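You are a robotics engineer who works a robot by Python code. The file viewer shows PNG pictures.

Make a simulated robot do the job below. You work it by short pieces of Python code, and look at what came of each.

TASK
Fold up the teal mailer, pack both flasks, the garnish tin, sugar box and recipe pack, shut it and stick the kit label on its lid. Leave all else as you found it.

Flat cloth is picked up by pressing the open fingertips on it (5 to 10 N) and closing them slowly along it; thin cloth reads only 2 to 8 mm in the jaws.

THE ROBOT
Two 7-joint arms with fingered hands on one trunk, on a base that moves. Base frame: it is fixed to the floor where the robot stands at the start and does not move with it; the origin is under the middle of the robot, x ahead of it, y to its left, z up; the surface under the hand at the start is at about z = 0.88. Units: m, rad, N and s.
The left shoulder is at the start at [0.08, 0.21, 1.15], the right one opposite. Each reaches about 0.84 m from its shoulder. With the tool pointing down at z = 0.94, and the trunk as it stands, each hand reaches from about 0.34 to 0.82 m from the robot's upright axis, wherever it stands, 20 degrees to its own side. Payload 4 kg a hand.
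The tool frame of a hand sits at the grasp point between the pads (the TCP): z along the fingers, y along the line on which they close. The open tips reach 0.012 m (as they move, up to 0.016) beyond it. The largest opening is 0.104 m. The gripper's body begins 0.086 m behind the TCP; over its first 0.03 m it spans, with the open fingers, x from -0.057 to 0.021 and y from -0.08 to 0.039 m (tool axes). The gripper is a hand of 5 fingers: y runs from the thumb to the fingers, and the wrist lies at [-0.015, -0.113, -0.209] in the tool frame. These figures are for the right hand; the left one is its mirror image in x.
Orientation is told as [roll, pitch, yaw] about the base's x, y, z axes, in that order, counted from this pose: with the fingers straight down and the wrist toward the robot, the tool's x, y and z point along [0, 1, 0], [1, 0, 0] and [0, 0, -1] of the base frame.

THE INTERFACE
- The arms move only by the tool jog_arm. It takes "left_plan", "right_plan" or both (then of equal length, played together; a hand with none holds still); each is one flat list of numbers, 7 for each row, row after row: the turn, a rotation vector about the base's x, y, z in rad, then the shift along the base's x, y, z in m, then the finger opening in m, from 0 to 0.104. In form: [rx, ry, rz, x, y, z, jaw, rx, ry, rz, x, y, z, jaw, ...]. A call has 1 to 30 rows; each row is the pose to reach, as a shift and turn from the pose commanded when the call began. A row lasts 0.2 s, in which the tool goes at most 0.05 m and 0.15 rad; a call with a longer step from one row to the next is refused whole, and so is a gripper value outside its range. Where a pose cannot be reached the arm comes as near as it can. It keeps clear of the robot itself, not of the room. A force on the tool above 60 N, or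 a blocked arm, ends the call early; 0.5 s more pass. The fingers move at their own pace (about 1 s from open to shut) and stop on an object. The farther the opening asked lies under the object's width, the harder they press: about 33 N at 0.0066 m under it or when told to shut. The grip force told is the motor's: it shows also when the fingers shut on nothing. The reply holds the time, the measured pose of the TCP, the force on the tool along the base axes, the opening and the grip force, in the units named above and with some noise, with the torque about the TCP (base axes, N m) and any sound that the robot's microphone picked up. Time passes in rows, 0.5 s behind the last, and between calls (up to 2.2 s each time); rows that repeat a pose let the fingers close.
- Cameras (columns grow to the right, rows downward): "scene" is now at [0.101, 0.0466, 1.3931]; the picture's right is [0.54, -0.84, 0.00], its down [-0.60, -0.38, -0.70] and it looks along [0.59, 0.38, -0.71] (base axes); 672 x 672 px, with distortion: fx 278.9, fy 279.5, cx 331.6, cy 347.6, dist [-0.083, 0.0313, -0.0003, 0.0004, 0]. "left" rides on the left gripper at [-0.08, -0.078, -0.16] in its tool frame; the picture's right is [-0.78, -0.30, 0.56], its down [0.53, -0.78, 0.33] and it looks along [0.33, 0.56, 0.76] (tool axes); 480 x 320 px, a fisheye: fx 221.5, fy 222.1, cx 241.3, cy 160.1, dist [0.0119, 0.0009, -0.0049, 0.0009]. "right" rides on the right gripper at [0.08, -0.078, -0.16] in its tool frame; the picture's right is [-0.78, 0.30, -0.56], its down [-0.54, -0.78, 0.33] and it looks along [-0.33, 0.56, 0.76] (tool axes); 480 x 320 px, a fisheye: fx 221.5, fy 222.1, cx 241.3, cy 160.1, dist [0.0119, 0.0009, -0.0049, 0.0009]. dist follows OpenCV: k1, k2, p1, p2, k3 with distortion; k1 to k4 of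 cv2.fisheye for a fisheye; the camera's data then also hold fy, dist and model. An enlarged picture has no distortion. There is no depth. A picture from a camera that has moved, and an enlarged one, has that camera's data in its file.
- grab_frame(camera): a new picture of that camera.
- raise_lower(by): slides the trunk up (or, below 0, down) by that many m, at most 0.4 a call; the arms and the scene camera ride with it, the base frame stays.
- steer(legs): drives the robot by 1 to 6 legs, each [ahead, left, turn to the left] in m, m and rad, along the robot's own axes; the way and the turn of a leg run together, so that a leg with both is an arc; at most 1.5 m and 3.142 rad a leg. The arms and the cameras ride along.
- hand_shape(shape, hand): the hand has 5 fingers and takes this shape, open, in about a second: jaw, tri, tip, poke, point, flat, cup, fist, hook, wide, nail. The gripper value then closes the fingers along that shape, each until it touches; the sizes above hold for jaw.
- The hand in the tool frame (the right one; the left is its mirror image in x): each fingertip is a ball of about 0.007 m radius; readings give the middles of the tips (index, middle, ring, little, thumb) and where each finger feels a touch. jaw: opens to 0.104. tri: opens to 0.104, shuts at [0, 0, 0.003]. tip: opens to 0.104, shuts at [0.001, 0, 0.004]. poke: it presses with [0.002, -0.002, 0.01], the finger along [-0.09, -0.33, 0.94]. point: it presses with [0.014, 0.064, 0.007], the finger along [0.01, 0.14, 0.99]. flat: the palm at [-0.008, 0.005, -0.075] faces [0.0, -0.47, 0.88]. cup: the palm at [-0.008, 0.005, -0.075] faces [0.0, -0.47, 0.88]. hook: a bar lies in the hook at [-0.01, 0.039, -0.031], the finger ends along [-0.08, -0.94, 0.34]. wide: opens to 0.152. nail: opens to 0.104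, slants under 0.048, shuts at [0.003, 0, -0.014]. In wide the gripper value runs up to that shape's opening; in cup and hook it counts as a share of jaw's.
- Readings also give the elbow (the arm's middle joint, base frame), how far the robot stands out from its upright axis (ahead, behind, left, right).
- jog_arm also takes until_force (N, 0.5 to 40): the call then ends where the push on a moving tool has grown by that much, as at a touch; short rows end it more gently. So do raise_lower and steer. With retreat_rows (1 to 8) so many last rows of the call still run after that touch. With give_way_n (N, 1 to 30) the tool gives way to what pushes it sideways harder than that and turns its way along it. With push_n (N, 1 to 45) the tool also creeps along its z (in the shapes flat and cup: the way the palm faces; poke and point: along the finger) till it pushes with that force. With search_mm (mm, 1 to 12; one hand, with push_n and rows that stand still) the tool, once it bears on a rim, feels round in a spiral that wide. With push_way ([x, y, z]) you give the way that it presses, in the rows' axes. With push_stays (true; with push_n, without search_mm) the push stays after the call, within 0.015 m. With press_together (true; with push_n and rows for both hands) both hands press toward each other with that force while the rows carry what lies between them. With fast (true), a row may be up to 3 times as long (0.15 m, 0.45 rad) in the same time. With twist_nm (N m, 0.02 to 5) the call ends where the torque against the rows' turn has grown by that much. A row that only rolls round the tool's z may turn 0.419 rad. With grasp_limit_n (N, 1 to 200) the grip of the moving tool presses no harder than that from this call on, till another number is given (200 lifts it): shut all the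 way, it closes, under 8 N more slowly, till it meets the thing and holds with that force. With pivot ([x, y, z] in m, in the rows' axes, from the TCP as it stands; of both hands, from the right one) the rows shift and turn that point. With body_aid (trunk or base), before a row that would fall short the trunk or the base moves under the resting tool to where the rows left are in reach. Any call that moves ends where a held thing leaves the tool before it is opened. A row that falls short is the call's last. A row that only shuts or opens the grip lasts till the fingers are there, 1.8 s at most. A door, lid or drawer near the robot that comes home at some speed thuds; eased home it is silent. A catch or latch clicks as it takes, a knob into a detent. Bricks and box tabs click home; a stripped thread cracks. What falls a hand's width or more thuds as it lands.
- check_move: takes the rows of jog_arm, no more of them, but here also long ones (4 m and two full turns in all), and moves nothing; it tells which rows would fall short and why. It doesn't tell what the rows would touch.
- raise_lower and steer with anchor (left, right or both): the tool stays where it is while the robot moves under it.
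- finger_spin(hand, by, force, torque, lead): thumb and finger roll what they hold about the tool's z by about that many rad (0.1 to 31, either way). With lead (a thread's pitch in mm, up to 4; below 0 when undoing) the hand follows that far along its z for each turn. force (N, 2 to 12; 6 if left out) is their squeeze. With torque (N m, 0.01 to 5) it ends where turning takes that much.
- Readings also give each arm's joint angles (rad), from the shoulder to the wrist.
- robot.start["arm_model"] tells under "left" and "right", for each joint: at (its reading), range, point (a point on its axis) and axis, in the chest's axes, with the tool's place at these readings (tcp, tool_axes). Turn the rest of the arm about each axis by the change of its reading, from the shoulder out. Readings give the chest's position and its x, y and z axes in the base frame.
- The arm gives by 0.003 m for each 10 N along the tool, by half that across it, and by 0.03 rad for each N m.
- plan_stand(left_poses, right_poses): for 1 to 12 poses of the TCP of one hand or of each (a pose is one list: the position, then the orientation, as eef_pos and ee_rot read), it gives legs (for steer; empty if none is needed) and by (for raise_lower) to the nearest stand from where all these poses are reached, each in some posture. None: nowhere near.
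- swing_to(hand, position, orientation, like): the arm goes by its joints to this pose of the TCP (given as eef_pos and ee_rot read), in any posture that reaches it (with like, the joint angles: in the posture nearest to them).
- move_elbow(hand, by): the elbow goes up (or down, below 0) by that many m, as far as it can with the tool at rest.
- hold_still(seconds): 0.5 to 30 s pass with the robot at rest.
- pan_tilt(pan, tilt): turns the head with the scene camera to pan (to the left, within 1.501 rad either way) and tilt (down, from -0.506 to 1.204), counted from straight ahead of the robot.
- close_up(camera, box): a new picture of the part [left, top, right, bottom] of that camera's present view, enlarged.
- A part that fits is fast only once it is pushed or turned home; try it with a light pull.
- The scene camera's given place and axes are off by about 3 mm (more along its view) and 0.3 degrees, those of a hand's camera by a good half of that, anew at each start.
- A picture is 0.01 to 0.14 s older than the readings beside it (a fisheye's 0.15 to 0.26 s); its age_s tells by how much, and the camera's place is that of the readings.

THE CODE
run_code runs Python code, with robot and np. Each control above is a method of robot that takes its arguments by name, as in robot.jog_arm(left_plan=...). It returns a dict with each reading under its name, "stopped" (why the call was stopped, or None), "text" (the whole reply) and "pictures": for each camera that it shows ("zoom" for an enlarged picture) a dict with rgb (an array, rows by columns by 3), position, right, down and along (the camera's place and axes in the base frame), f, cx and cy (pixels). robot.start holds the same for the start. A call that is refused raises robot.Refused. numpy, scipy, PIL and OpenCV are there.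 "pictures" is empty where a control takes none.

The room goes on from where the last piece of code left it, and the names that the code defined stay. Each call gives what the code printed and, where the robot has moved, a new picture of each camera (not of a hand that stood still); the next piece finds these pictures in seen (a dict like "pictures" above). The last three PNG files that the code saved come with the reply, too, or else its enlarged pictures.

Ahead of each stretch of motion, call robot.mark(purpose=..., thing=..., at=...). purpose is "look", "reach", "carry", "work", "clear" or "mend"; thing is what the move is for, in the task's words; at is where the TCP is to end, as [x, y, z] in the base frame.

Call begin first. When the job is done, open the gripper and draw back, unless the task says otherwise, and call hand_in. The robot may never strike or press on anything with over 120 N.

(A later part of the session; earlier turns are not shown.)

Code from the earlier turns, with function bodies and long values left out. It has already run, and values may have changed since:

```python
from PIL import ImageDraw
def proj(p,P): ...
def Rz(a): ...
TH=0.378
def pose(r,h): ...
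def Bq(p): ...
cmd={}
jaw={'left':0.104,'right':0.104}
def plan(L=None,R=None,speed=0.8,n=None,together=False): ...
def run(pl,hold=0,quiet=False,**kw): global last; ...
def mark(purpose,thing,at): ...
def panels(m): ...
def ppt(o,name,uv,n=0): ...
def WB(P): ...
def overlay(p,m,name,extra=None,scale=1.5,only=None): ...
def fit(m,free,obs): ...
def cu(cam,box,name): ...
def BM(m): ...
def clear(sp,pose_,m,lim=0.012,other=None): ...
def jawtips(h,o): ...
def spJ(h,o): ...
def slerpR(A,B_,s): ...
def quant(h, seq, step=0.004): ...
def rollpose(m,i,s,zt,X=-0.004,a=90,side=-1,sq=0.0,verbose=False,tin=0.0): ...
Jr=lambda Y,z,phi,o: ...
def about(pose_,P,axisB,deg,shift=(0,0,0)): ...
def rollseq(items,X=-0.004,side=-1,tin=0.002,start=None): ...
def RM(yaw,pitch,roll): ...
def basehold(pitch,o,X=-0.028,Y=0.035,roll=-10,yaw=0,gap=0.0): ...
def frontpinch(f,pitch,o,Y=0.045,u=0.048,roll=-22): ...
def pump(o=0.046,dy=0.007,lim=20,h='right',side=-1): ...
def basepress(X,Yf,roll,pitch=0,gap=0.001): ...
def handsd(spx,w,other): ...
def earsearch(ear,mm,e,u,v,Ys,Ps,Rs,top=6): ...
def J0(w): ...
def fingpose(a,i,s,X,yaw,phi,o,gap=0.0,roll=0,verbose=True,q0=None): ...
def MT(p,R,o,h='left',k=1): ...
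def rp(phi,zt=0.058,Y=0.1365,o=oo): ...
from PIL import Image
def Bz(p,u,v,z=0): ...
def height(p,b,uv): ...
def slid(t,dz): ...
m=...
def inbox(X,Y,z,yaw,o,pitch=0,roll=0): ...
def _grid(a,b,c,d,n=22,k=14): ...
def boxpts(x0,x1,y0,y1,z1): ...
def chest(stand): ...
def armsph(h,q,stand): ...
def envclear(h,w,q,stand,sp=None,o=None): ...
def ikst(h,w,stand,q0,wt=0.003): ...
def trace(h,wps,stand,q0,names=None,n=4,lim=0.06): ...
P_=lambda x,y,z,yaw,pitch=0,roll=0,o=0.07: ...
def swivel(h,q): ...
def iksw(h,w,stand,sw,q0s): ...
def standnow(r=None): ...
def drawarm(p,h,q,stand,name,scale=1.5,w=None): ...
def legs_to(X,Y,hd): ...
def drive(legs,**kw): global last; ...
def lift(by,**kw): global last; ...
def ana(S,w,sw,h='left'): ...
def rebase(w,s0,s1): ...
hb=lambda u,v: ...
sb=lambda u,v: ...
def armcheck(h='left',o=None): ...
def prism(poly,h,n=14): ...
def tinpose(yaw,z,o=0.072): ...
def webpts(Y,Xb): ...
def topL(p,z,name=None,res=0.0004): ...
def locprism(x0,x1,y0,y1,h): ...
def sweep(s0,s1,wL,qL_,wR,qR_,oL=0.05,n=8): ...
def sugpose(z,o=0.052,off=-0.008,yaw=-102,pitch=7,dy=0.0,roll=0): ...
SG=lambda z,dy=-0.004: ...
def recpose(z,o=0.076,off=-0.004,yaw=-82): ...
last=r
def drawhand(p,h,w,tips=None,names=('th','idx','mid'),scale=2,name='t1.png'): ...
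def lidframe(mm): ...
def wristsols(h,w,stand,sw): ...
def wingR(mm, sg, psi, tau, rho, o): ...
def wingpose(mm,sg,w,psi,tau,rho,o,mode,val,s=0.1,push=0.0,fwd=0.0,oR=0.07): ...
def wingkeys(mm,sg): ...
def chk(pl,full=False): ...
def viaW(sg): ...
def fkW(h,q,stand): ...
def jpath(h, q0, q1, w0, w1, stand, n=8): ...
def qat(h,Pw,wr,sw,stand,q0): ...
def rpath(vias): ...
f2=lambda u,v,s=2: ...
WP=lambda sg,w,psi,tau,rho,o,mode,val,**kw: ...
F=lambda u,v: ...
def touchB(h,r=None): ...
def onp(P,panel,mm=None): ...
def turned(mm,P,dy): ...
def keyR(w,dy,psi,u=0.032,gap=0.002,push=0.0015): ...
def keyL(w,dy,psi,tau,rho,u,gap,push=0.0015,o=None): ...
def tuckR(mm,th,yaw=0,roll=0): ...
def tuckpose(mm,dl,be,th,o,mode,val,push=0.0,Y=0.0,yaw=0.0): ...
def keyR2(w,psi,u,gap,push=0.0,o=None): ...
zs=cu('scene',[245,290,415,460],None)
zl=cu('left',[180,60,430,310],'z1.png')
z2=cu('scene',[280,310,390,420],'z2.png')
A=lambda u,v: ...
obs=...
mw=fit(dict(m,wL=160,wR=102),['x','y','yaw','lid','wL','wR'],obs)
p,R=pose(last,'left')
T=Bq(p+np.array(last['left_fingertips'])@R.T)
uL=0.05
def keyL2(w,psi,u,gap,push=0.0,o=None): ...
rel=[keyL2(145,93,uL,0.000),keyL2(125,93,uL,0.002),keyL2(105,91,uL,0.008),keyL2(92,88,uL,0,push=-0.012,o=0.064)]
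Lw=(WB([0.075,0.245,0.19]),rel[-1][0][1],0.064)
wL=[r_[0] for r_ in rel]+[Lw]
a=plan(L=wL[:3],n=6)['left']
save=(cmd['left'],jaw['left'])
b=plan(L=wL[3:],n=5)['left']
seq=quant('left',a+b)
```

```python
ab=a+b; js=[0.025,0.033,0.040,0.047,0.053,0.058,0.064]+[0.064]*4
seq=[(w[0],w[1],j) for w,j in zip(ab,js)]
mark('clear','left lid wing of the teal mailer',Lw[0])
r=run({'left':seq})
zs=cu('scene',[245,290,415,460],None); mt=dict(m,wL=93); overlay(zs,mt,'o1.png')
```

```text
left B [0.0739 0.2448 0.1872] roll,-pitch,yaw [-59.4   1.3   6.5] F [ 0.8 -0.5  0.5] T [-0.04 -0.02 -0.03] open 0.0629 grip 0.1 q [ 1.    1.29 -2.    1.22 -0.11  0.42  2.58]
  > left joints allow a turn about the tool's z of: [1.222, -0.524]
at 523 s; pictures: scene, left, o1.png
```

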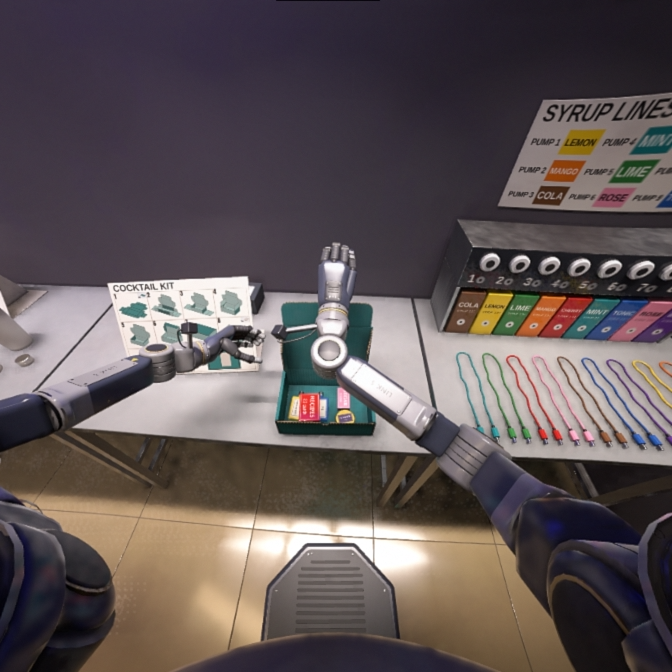

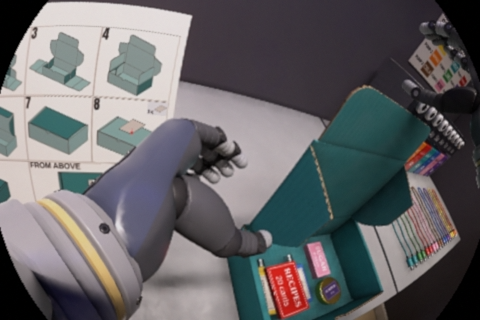

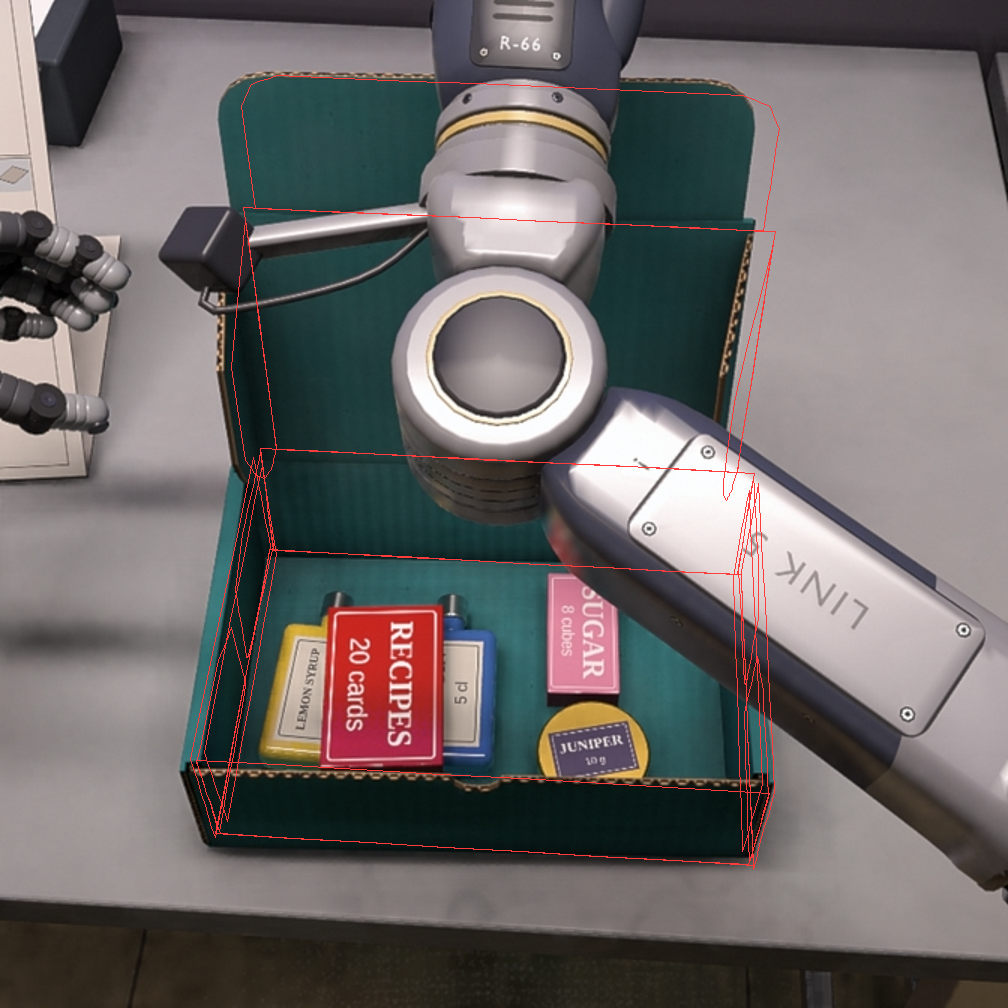

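```python
zl=cu('left',[210,70,450,310],None)
Image.fromarray(zl['rgb']).resize((960,960),Image.BICUBIC).save('z1.png')
obs0=[(zs,'lid',2,F(755,222)),(zs,'f',1,F(769,784)),(zs,'f',2,F(189,772)),(zs,'wL',5,F(220,373)),(zs,'wL',4,F(235,465)),(zs,'wR',5,F(722,376)),(zs,'wR',6,F(751,235))]
mw=fit(dict(mt),['x','y','yaw','lid','wL','wR'],obs0)
overlay(zs,mw,'o1.png'); overlay(zl,mw,'o2.png',scale=2,only=['lid','tuck','wR','wL','b','f'])
```

```text
{'x': 0.0057, 'y': 0.0674, 'yaw': 0.8992, 'lid': 0.9876, 'wL': 94.394, 'wR': 103.7965} res [-0.5 -0.4 -2.  -0.   1.6  0.4 -0.1 -0.9  0.1  1.  -0.2  1.   1.  -0.8]
at 523 s; pictures: z1.png, o1.png, o2.png
```

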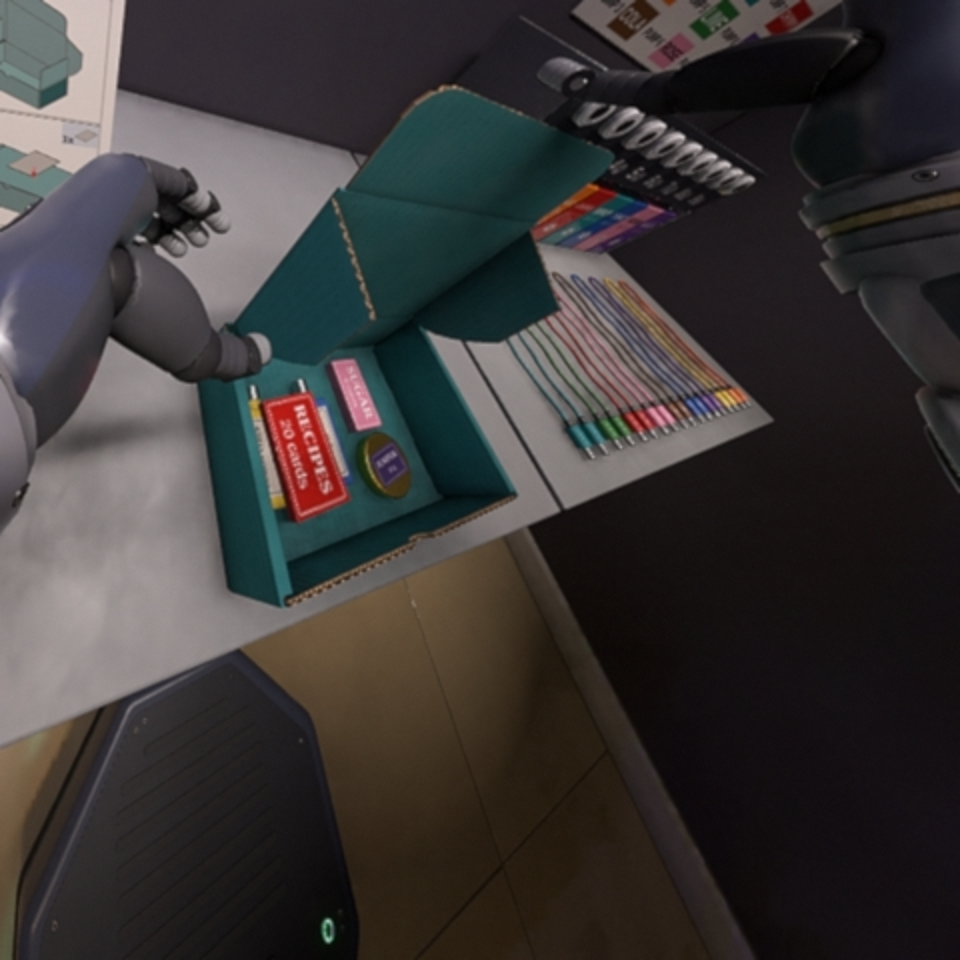

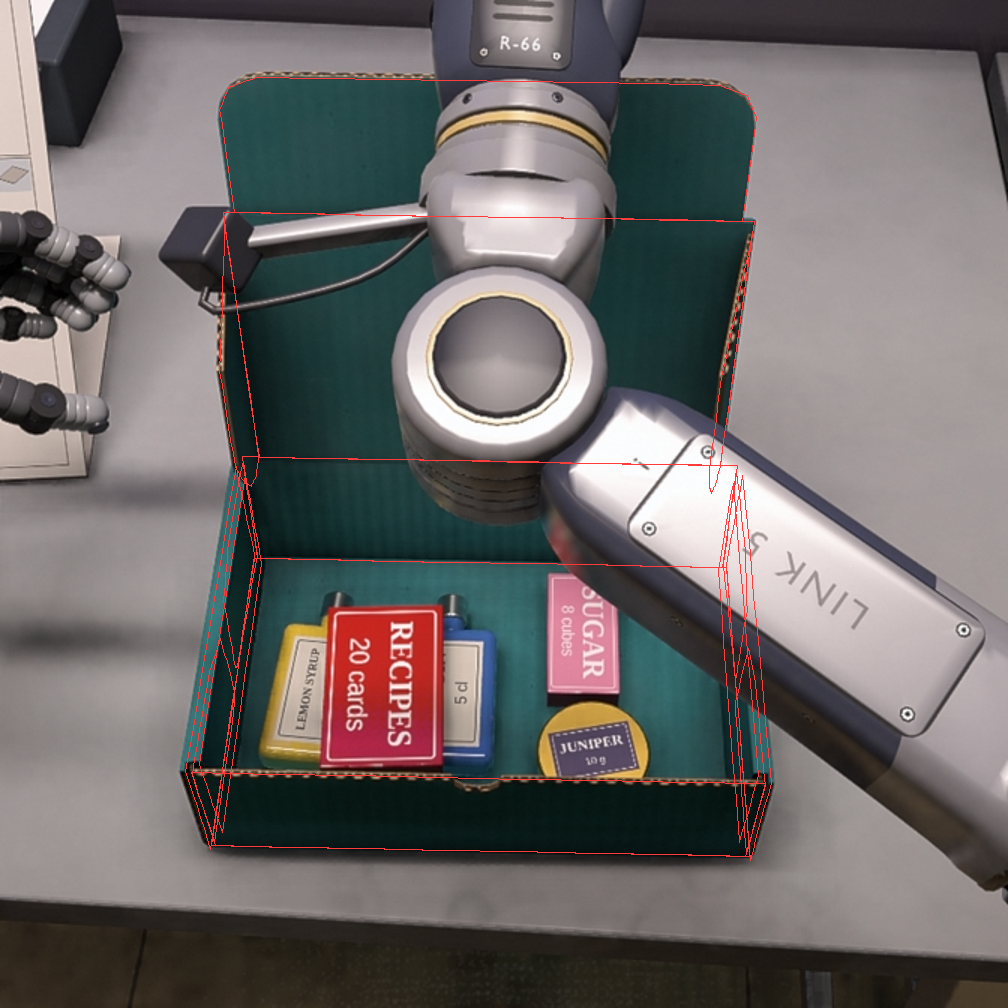

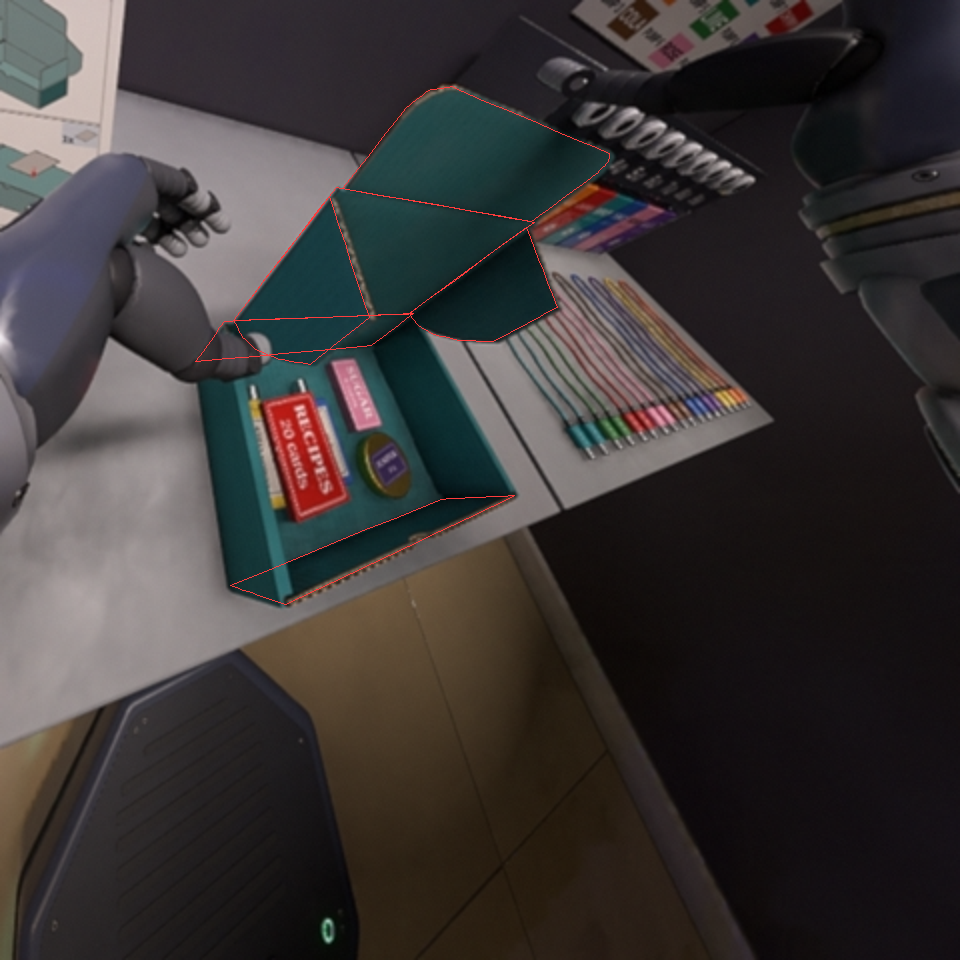

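```python
m.update(mw); d0=m['lid']+m['b']-90
k1=tuckpose(m,d0,0,70,0.07,'edge',0.026,0.001)[0]
print(Bq(cmd['right'][0]),Bq(k1[0]))
mark('work','tuck flap of the teal mailer',k1[0])
r=run(plan(R=[k1],n=4))
p,R=pose(last,'right'); T=Bq(p+np.array(last['right_fingertips'])@R.T)
print({k:onp(v,'tuck').round(4) for k,v in touchB('right').items()}, onp(T[4],'tuck'), last['right_fingertips'])
zl=cu('left',[320,60,440,180],None); Image.fromarray(zl['rgb']).resize((960,960),Image.BICUBIC).save('z1.png')
```

```text
[0.163  0.0583 0.3705] [0.1595 0.0698 0.3514]
right B [0.1599 0.0717 0.354 ] roll,-pitch,yaw [  0.3 -70.    0.5] F [-0.1 -1.4  2.4] T [-0.04  0.1   0.03] open 0.0665 grip 0.0 q [ 0.09  0.73 -1.07  1.31 -1.22 -0.95  1.64]
  > right_touch: [-, -, -, -, [-0.0008, -0.0548, -0.0205]]
  > right joints allow a turn about the tool's z of: [2.094, -1.745]
{'th': array([ 0.0715,  0.0013, -0.0031])} [ 0.0798  0.0004 -0.0296] [[0.0063, 0.0419, 0.0034], [-0.0113, 0.0412, 0.0029], [-0.027, 0.0425, 0.0004], [-0.043, 0.0428, -0.0133], [-0.0016, -0.0402, 0.0031]]
at 524 s; pictures: scene, right, z1.png
```

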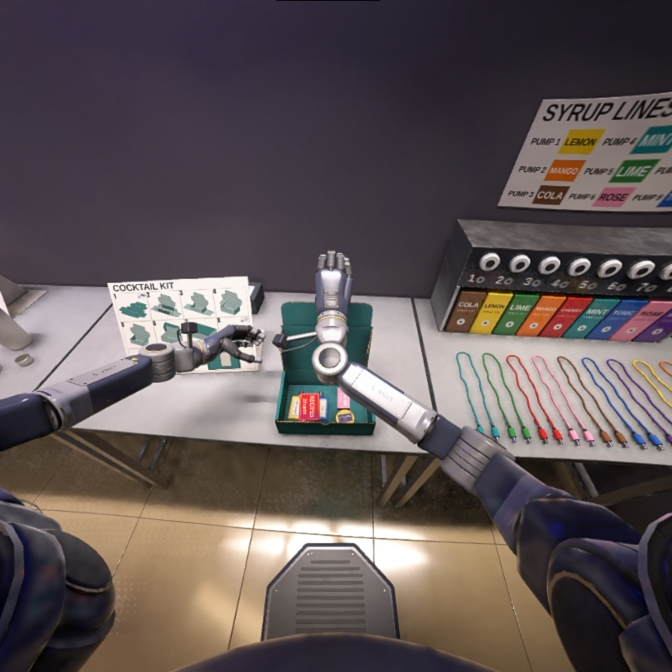

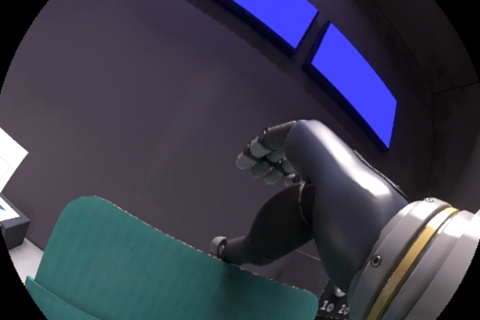

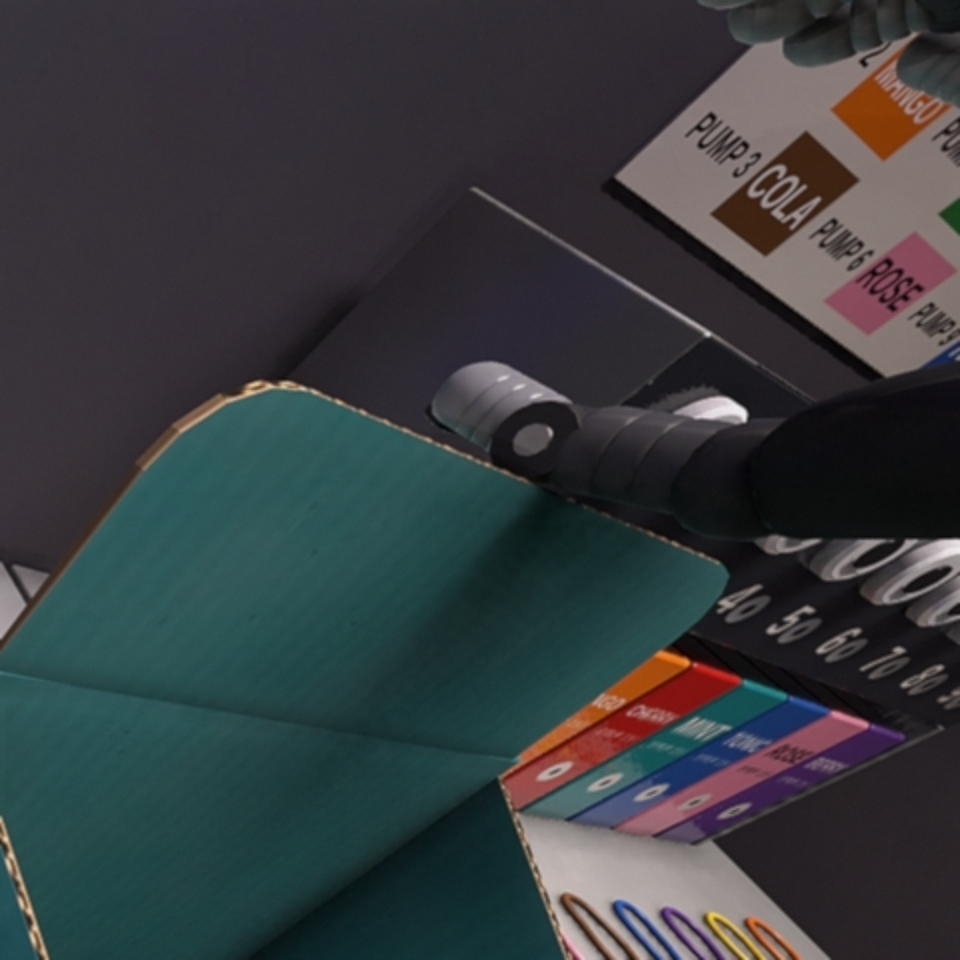

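```python
Lh,Tk=0.158,0.071
def gd(ga,D):
    be=np.degrees(np.arccos(np.clip((D*D-Lh*Lh-Tk*Tk)/(2*Lh*Tk),-1,1))); return ga-np.degrees(np.arcsin(Tk*np.sin(np.radians(be))/D)),be
ks=[(-1,0.2275),(3.5,0.2245),(6.5,0.217),(8,0.206),(11,0.195)]
wR=[]
for ga,D in ks:
    dl,be=gd(ga,D); wp,mm=tuckpose(m,dl,be,70,0.07,'edge',0.024,0.0); wR.append(wp)
    print(round(dl,1),round(be,1),Bq(wp[0]).round(4),clear(spJ('right',0.07),wp[:2],mm,other=(spJ('left',0.064),cmd['left'])))
pl=plan(R=wR,n=10)
mark('work','tuck flap of the teal mailer',wR[-1][0])
r=run(pl); mt=mm
print({k:onp(v,'tuck',mt).round(4) for k,v in touchB('right').items()}, last['right_fingertips'])
zl=cu('left',[210,70,450,310],None); overlay(zl,mt,'o2.png',scale=2,only=['lid','tuck','wR','wL','b','f'])
zs=cu('scene',[245,290,415,460],None); overlay(zs,mt,'o1.png')
```

```text
-5.4 14.2 [0.1396 0.0695 0.3528] tuck:th 4
-4.1 24.6 [0.1224 0.0692 0.3498] tuck:th 4
-5.7 40.4 [0.1116 0.0691 0.3417] tuck:th 4
-8.7 56.4 [0.1073 0.069  0.3304] tuck:th 4
-8.9 69.1 [0.0985 0.0689 0.318 ] tuck:th 4
right B [0.1001 0.0701 0.3175] roll,-pitch,yaw [  0.2 -69.8   0.4] F [0.4 0.4 1.3] T [ 0.03  0.15 -0.01] open 0.0704 grip 0.1 q [ 0.17  0.54 -1.16  1.45 -1.36 -1.01  1.64]
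  > right_touch: [-, -, -, -, [0.0041, -0.0477, -0.0748]]
  > right joints allow a turn about the tool's z of: [2.269, -1.92]
{'th': array([0.123 , 0.0058, 0.0003])} [[0.0063, 0.0419, 0.0034], [-0.0113, 0.0412, 0.0029], [-0.027, 0.0425, 0.0004], [-0.043, 0.0428, -0.0133], [0.0006, -0.0472, 0.0021]]
at 527 s; pictures: scene, right, o2.png, o1.png
```

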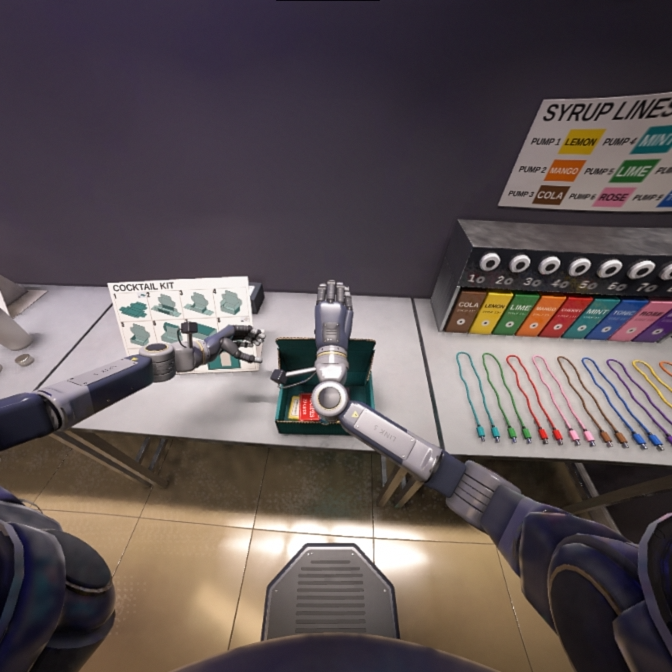

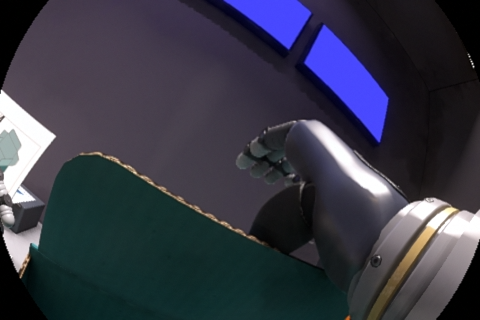

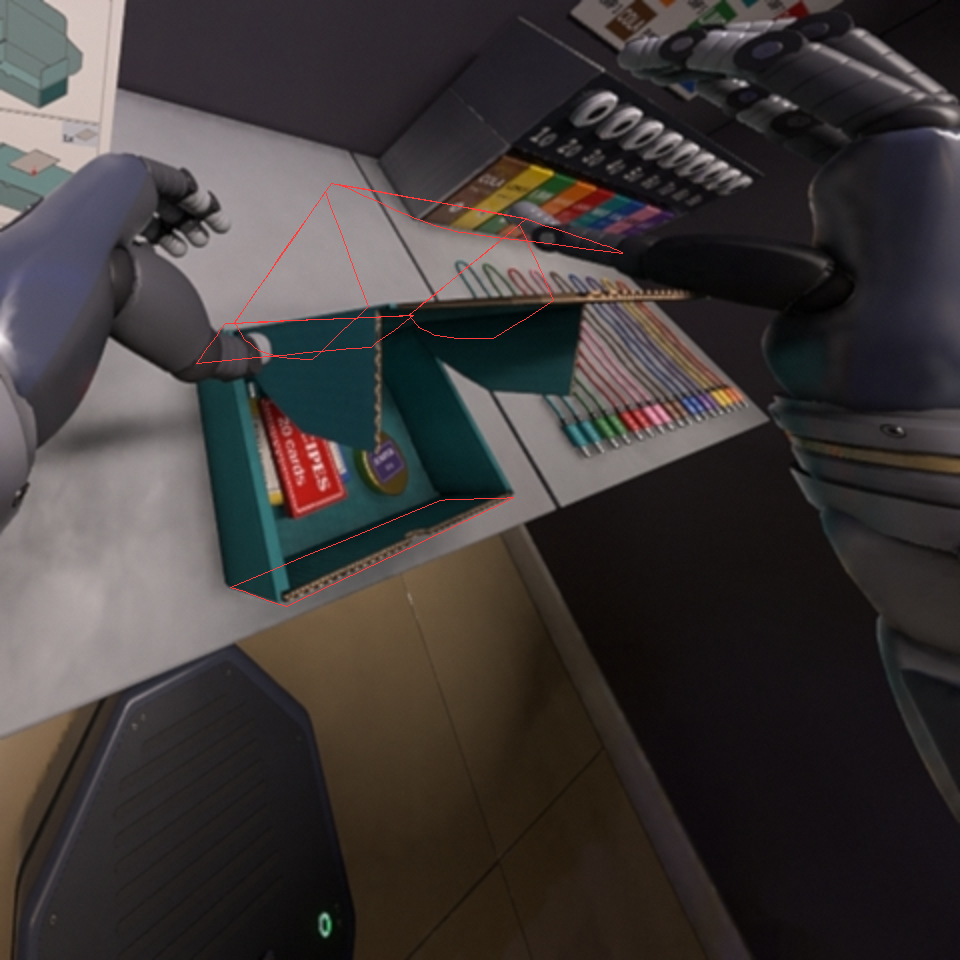

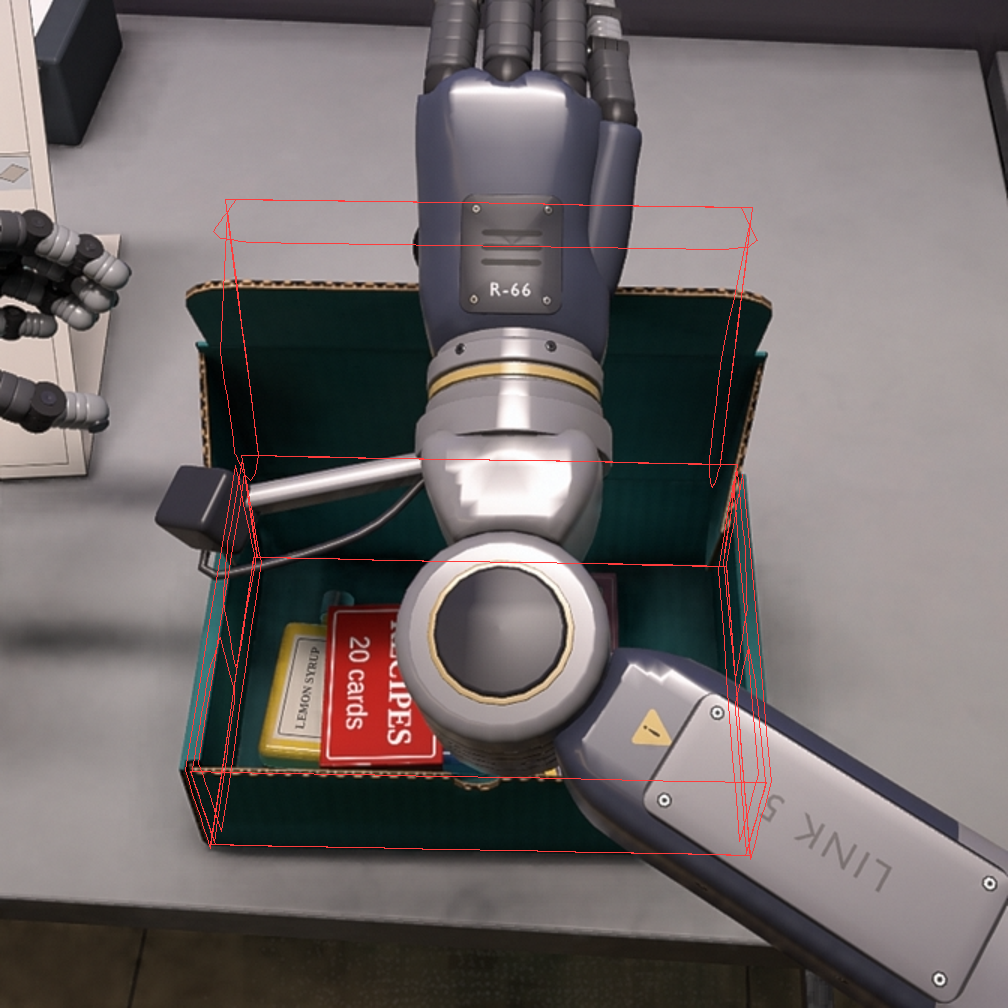

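```python
G=lambda u,v:np.array(f2(u,v,2))
obs=[(zs,'lid',1,F(198,343)),(zs,'lid',2,F(767,353)),(zs,'f',2,F(189,770)),(zs,'tuck',3,F(222,284)),(zs,'tuck',4,F(735,292)),(zl,'wL',5,G(377,450)),(zl,'wL',6,G(379,313)),(zl,'wR',5,G(572,396)),(zl,'f',2,G(286,600)),(zl,'f',1,G(512,494))]
mw=fit(dict(m,lid=35,tuck=3),['x','y','yaw','lid','tuck','b'],obs)
overlay(zs,mw,'o1.png'); overlay(zl,mw,'o2.png',scale=2,only=['lid','tuck','wR','wL','b','f'])
print({k:onp(v,'tuck',mw).round(4) for k,v in touchB('right').items()})
print(standnow(), last['right_joint angles'], last['left_joint angles'])
```

```text
{'x': 0.0074, 'y': 0.0677, 'yaw': 0.8855, 'lid': 17.0834, 'tuck': 5.4237, 'b': 90.5403} res [ 1.3 -0.4 -0.9 -0.5  1.2 -1.4  0.8 -0.2 -0.7  0.3 -0.2  3.1 -1.1 -1.4 -1.2  0.9 -0.4  1.4  0.1  0.8]
{'th': array([ 0.071 ,  0.0055, -0.0016])}
(np.float64(-0.5123522404011609), np.float64(0.03763013263203605), np.float64(1.989945833879333), np.float64(0.4968)) [0.168, 0.539, -1.161, 1.452, -1.365, -1.007, 1.641] [1.002, 1.297, -2.0, 1.218, -0.112, 0.426, 2.585]
at 527 s; pictures: o1.png, o2.png
```

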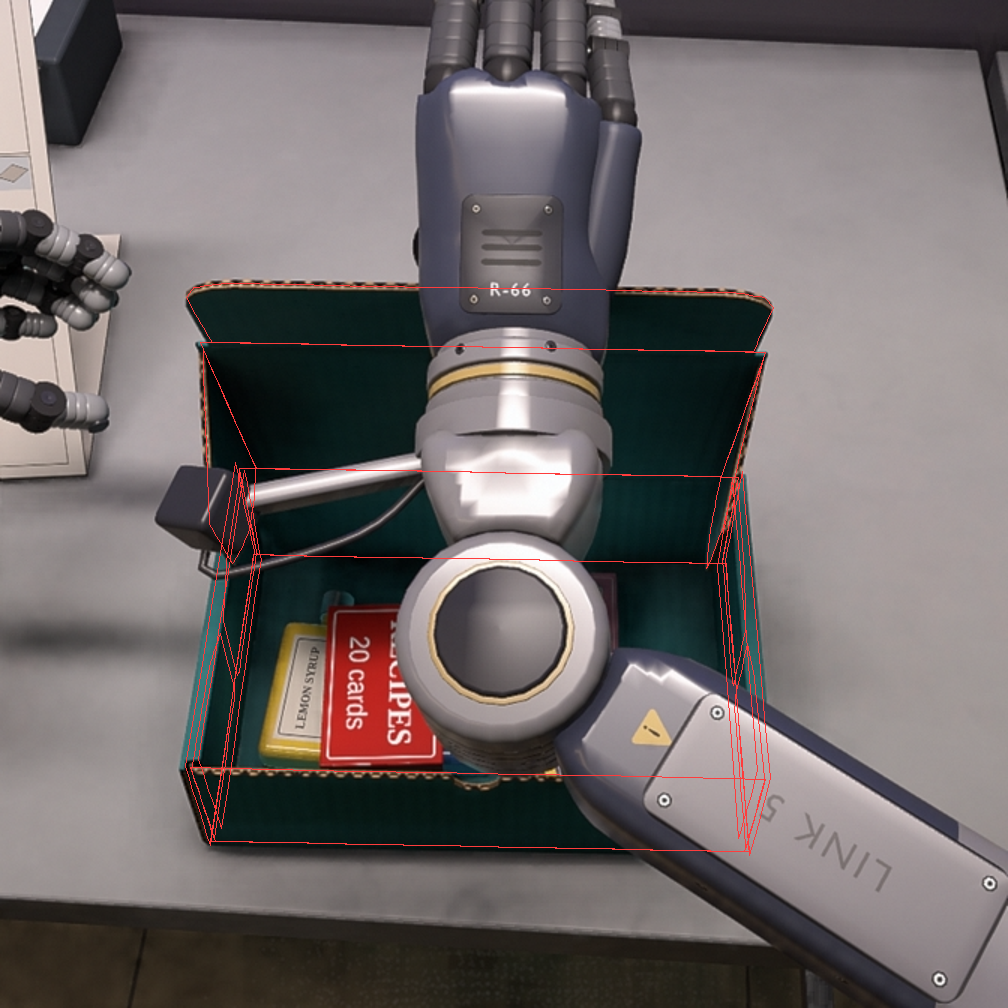

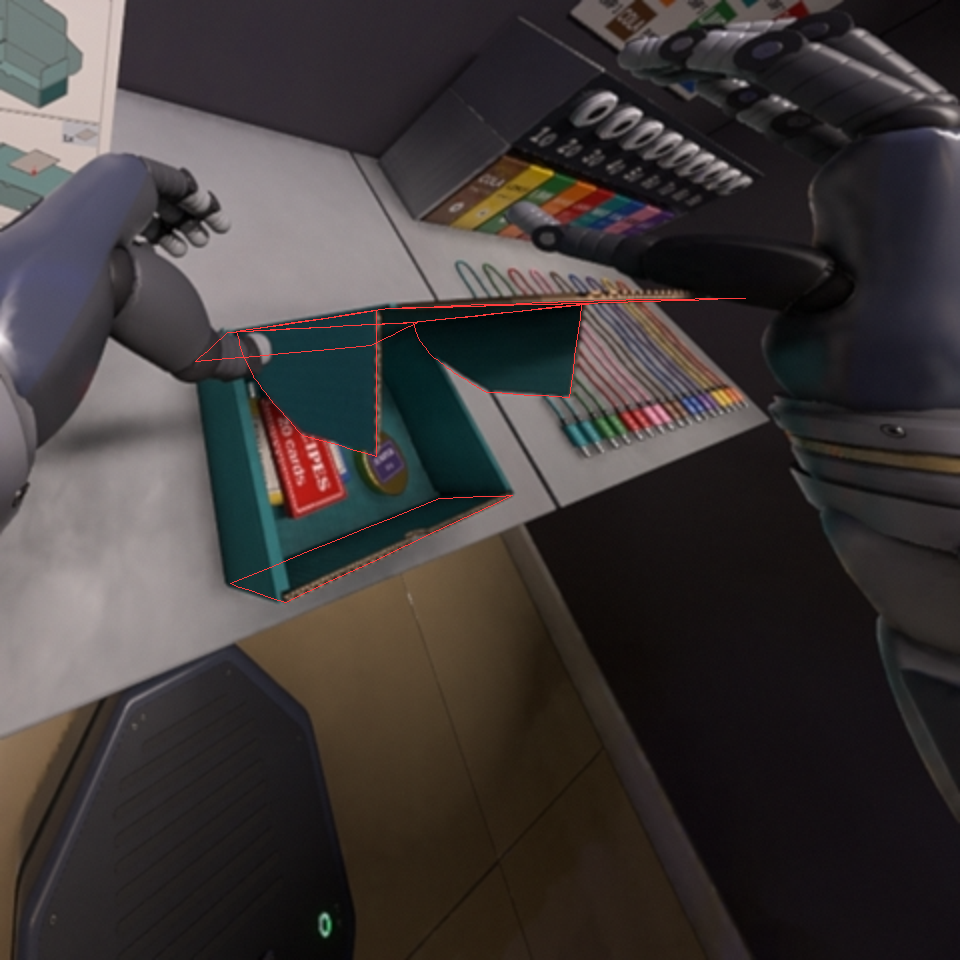

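```python
m.update(mw)
zh=cu('left',[345,85,455,215],None)
p,R=pose(last,'right')
I=Image.fromarray(zh['rgb']); sc=2.4; I=I.resize((int(I.width*sc),int(I.height*sc)),Image.BICUBIC)
I=Image.fromarray(np.clip((np.array(I)/255.)**0.6*255,0,255).astype('uint8')); d=ImageDraw.Draw(I)
for y in np.arange(-0.09,-0.019,0.01):
    for z in np.arange(-0.16,0.011,0.01):
        u,v=(proj(zh,(p+R@np.array([0.0,y,z]))[None])[0]+0.5)*sc-0.5
        big=abs(round(z*100)%5)==0
        d.ellipse([u-2,v-2,u+2,v+2],fill='yellow' if big else 'red')
        if big and round(y*100)%2==0: d.text((u+4,v),'%d,%d'%(round(y*100),round(z*100)),fill='cyan')
I.save('z1.png'); print(I.size)
print('cam in tool frame',R.T@(np.array(zh['position'])-p))
zr=cu('right',[230,170,400,320],None); I=Image.fromarray(zr['rgb']); I=I.resize((I.width*2,I.height*2),Image.BICUBIC); Image.fromarray(np.clip((np.array(I)/255.)**0.6*255,0,255).astype('uint8')).save('z2.png')
```

```text
(1152, 1152)
cam in tool frame [ 0.2666 -0.0142 -0.1119]
at 527 s; pictures: z1.png, z2.png
```

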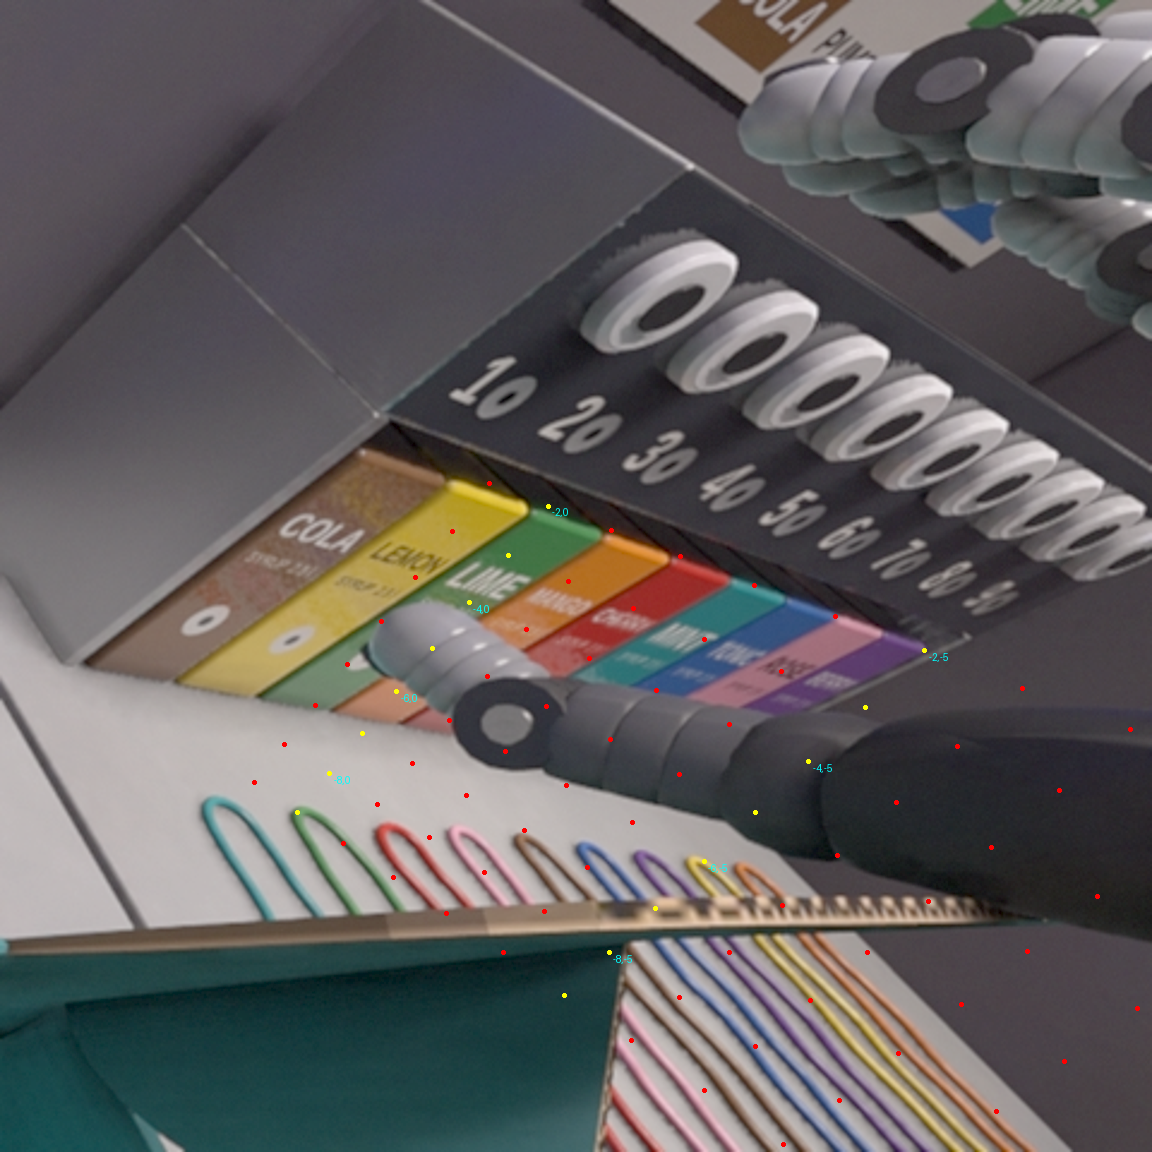

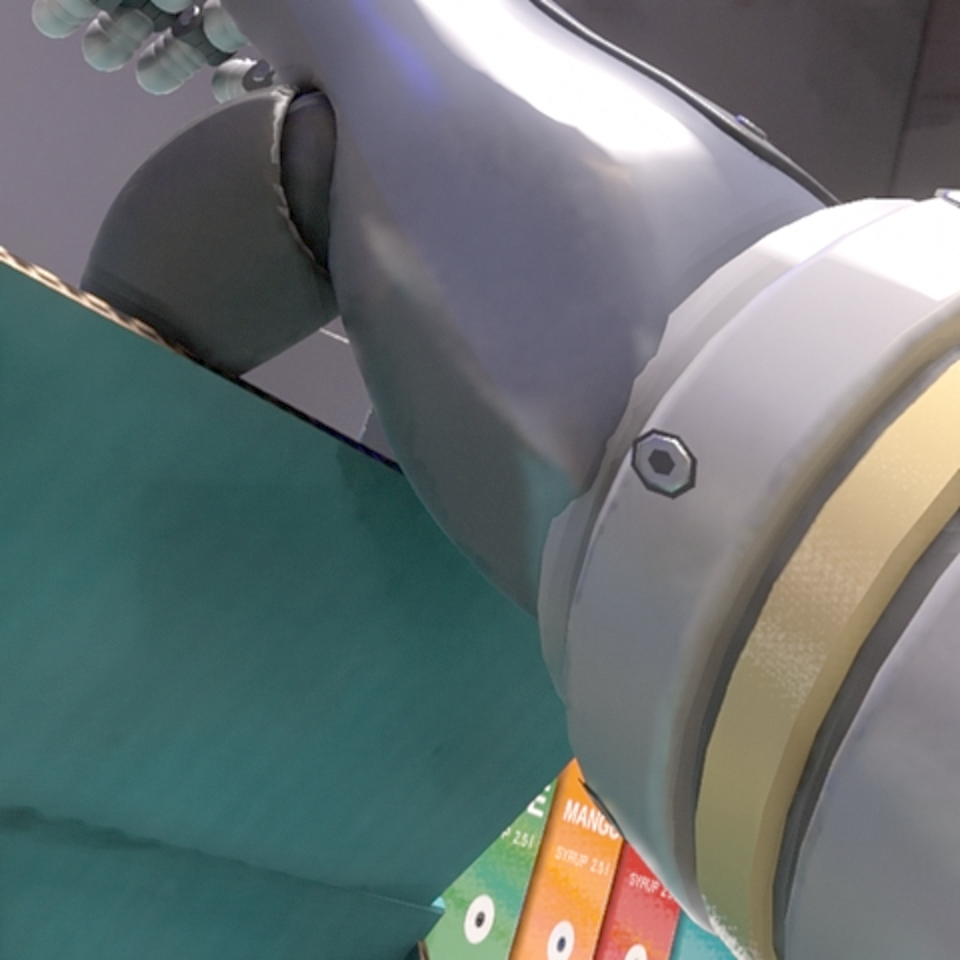

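```python
zh=cu('left',[360,120,480,260],None)
I=Image.fromarray(zh['rgb']); sc=2.4; I=I.resize((int(I.width*sc),int(I.height*sc)),Image.BICUBIC)
I=Image.fromarray(np.clip((np.array(I)/255.)**0.6*255,0,255).astype('uint8')); d=ImageDraw.Draw(I)
for y in np.arange(-0.12,-0.009,0.01):
    for z in np.arange(-0.20,0.011,0.01):
        u,v=(proj(zh,(p+R@np.array([-0.008,y,z]))[None])[0]+0.5)*sc-0.5
        big=abs(round(z*100)%5)==0
        d.ellipse([u-2,v-2,u+2,v+2],fill='yellow' if big else 'red')
        if big and round(y*100)%2==0: d.text((u+4,v),'%d,%d'%(round(y*100),round(z*100)),fill='cyan')
I.save('z1.png'); print(I.size)
```

```text
(1152, 1152)
at 527 s; pictures: z1.png
```

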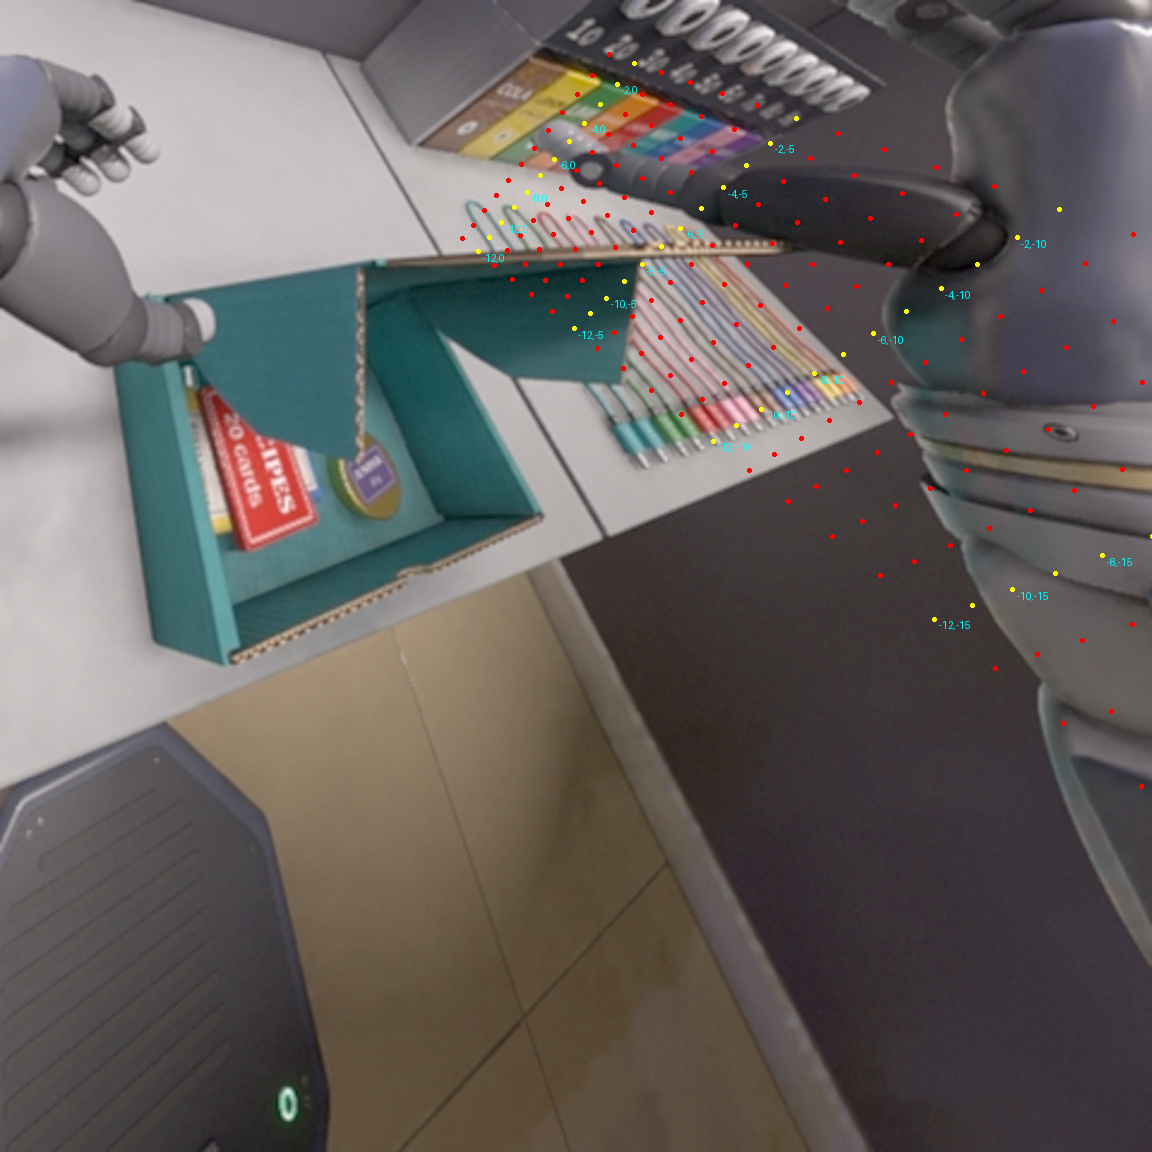

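```python
PROF=np.array([[-0.091,-0.042],[-0.075,-0.0477],[-0.05,-0.053],[-0.025,-0.056],[-0.016,-0.057],[0.0,-0.052]])
def edgepose(mm,ga,D,th,zt,b=88,Y=0.0,yaw=0,o=0.07):
    dl,be=gd(ga,D); mm=dict(mm,b=b,lid=dl+90-b,tuck=be); M=panels(mm)['tuck'][0]; R=tuckR(mm,th,yaw); RBm=Rz(-TH)@R
    P=M[:3,3]+BM(mm)[:3,1]*Y+M[:3,0]*0.071-M[:3,2]*0.0015*min(be/30,1)
    pt=np.array([0.0,np.interp(zt,PROF[:,0],PROF[:,1]),zt])
    return (WB(P-RBm@pt),R,o),mm
# present chord
E=ppt(panels(m),'tuck',(0.071,0)); 
for b_ in (90.5,88,83.3):
    H=panels(dict(m,b=b_))['lid'][0][:3,3]; print(b_,np.degrees(np.arctan2(H[0]-E[0],E[2]-H[2])).round(1),np.linalg.norm(E-H).round(4))
ks=[(18.5,0.2288,71,-0.091),(17,0.2235,72,-0.091),(16,0.217,72,-0.091),(16,0.211,72,-0.091)]
wR=[];mR=[]
print(Bq(cmd['right'][0]))
for k in ks:
    wp,mm=edgepose(m,*k); wR.append(wp); mR.append(mm); print(k,round(mm['lid'],1),round(mm['tuck'],1),Bq(wp[0]).round(4),clear(spJ('right',0.07),wp[:2],mm,other=(spJ('left',0.064),cmd['left'])))
```

```text
90.5 19.3 0.2288
88 20.1 0.23
83.3 21.6 0.2328
[0.0985 0.0689 0.318 ]
(18.5, 0.2288, 71, -0.091) 18.9 5.2 [0.1185 0.0694 0.3091] tuck:thenar -9
(17, 0.2235, 72, -0.091) 10.6 27.2 [0.1264 0.0695 0.3083] tuck:thenar -8
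(16, 0.217, 72, -0.091) 5.8 40.4 [0.1319 0.0696 0.3034] tuck:thenar -8
(16, 0.211, 72, -0.091) 3.1 49.7 [0.1335 0.0696 0.2978] tuck:thenar -8
at 527 s; pictures: none, as the robot has not moved
```

```python
mark('work','tuck flap of the teal mailer',wR[-1][0])
r=run(plan(R=wR,n=8)); mt=mR[-1]
print({k:onp(v,'tuck',mt).round(4) for k,v in touchB('right').items()})
zl=cu('left',[210,70,450,310],None); overlay(zl,mt,'o2.png',scale=2,only=['lid','tuck','wR','wL','b','f'])
zs=cu('scene',[245,290,415,460],None); overlay(zs,mt,'o1.png')
```

```text
right B [0.1323 0.071  0.3002] roll,-pitch,yaw [ -0.8 -70.7   1.4] F [-1.4 -1.7  8.4] T [-0.23  0.92  0.07] open 0.0689 grip 0.1 q [ 0.12  0.61 -1.14  1.28 -1.4  -0.99  1.78]
  > right_touch: [-, -, -, -, [0.0062, -0.0361, -0.0991]]
  > right joints allow a turn about the tool's z of: [1.92, -2.094]
{'th': array([ 0.0846,  0.0079, -0.007 ])}
at 529 s; pictures: scene, right, o2.png, o1.png
```

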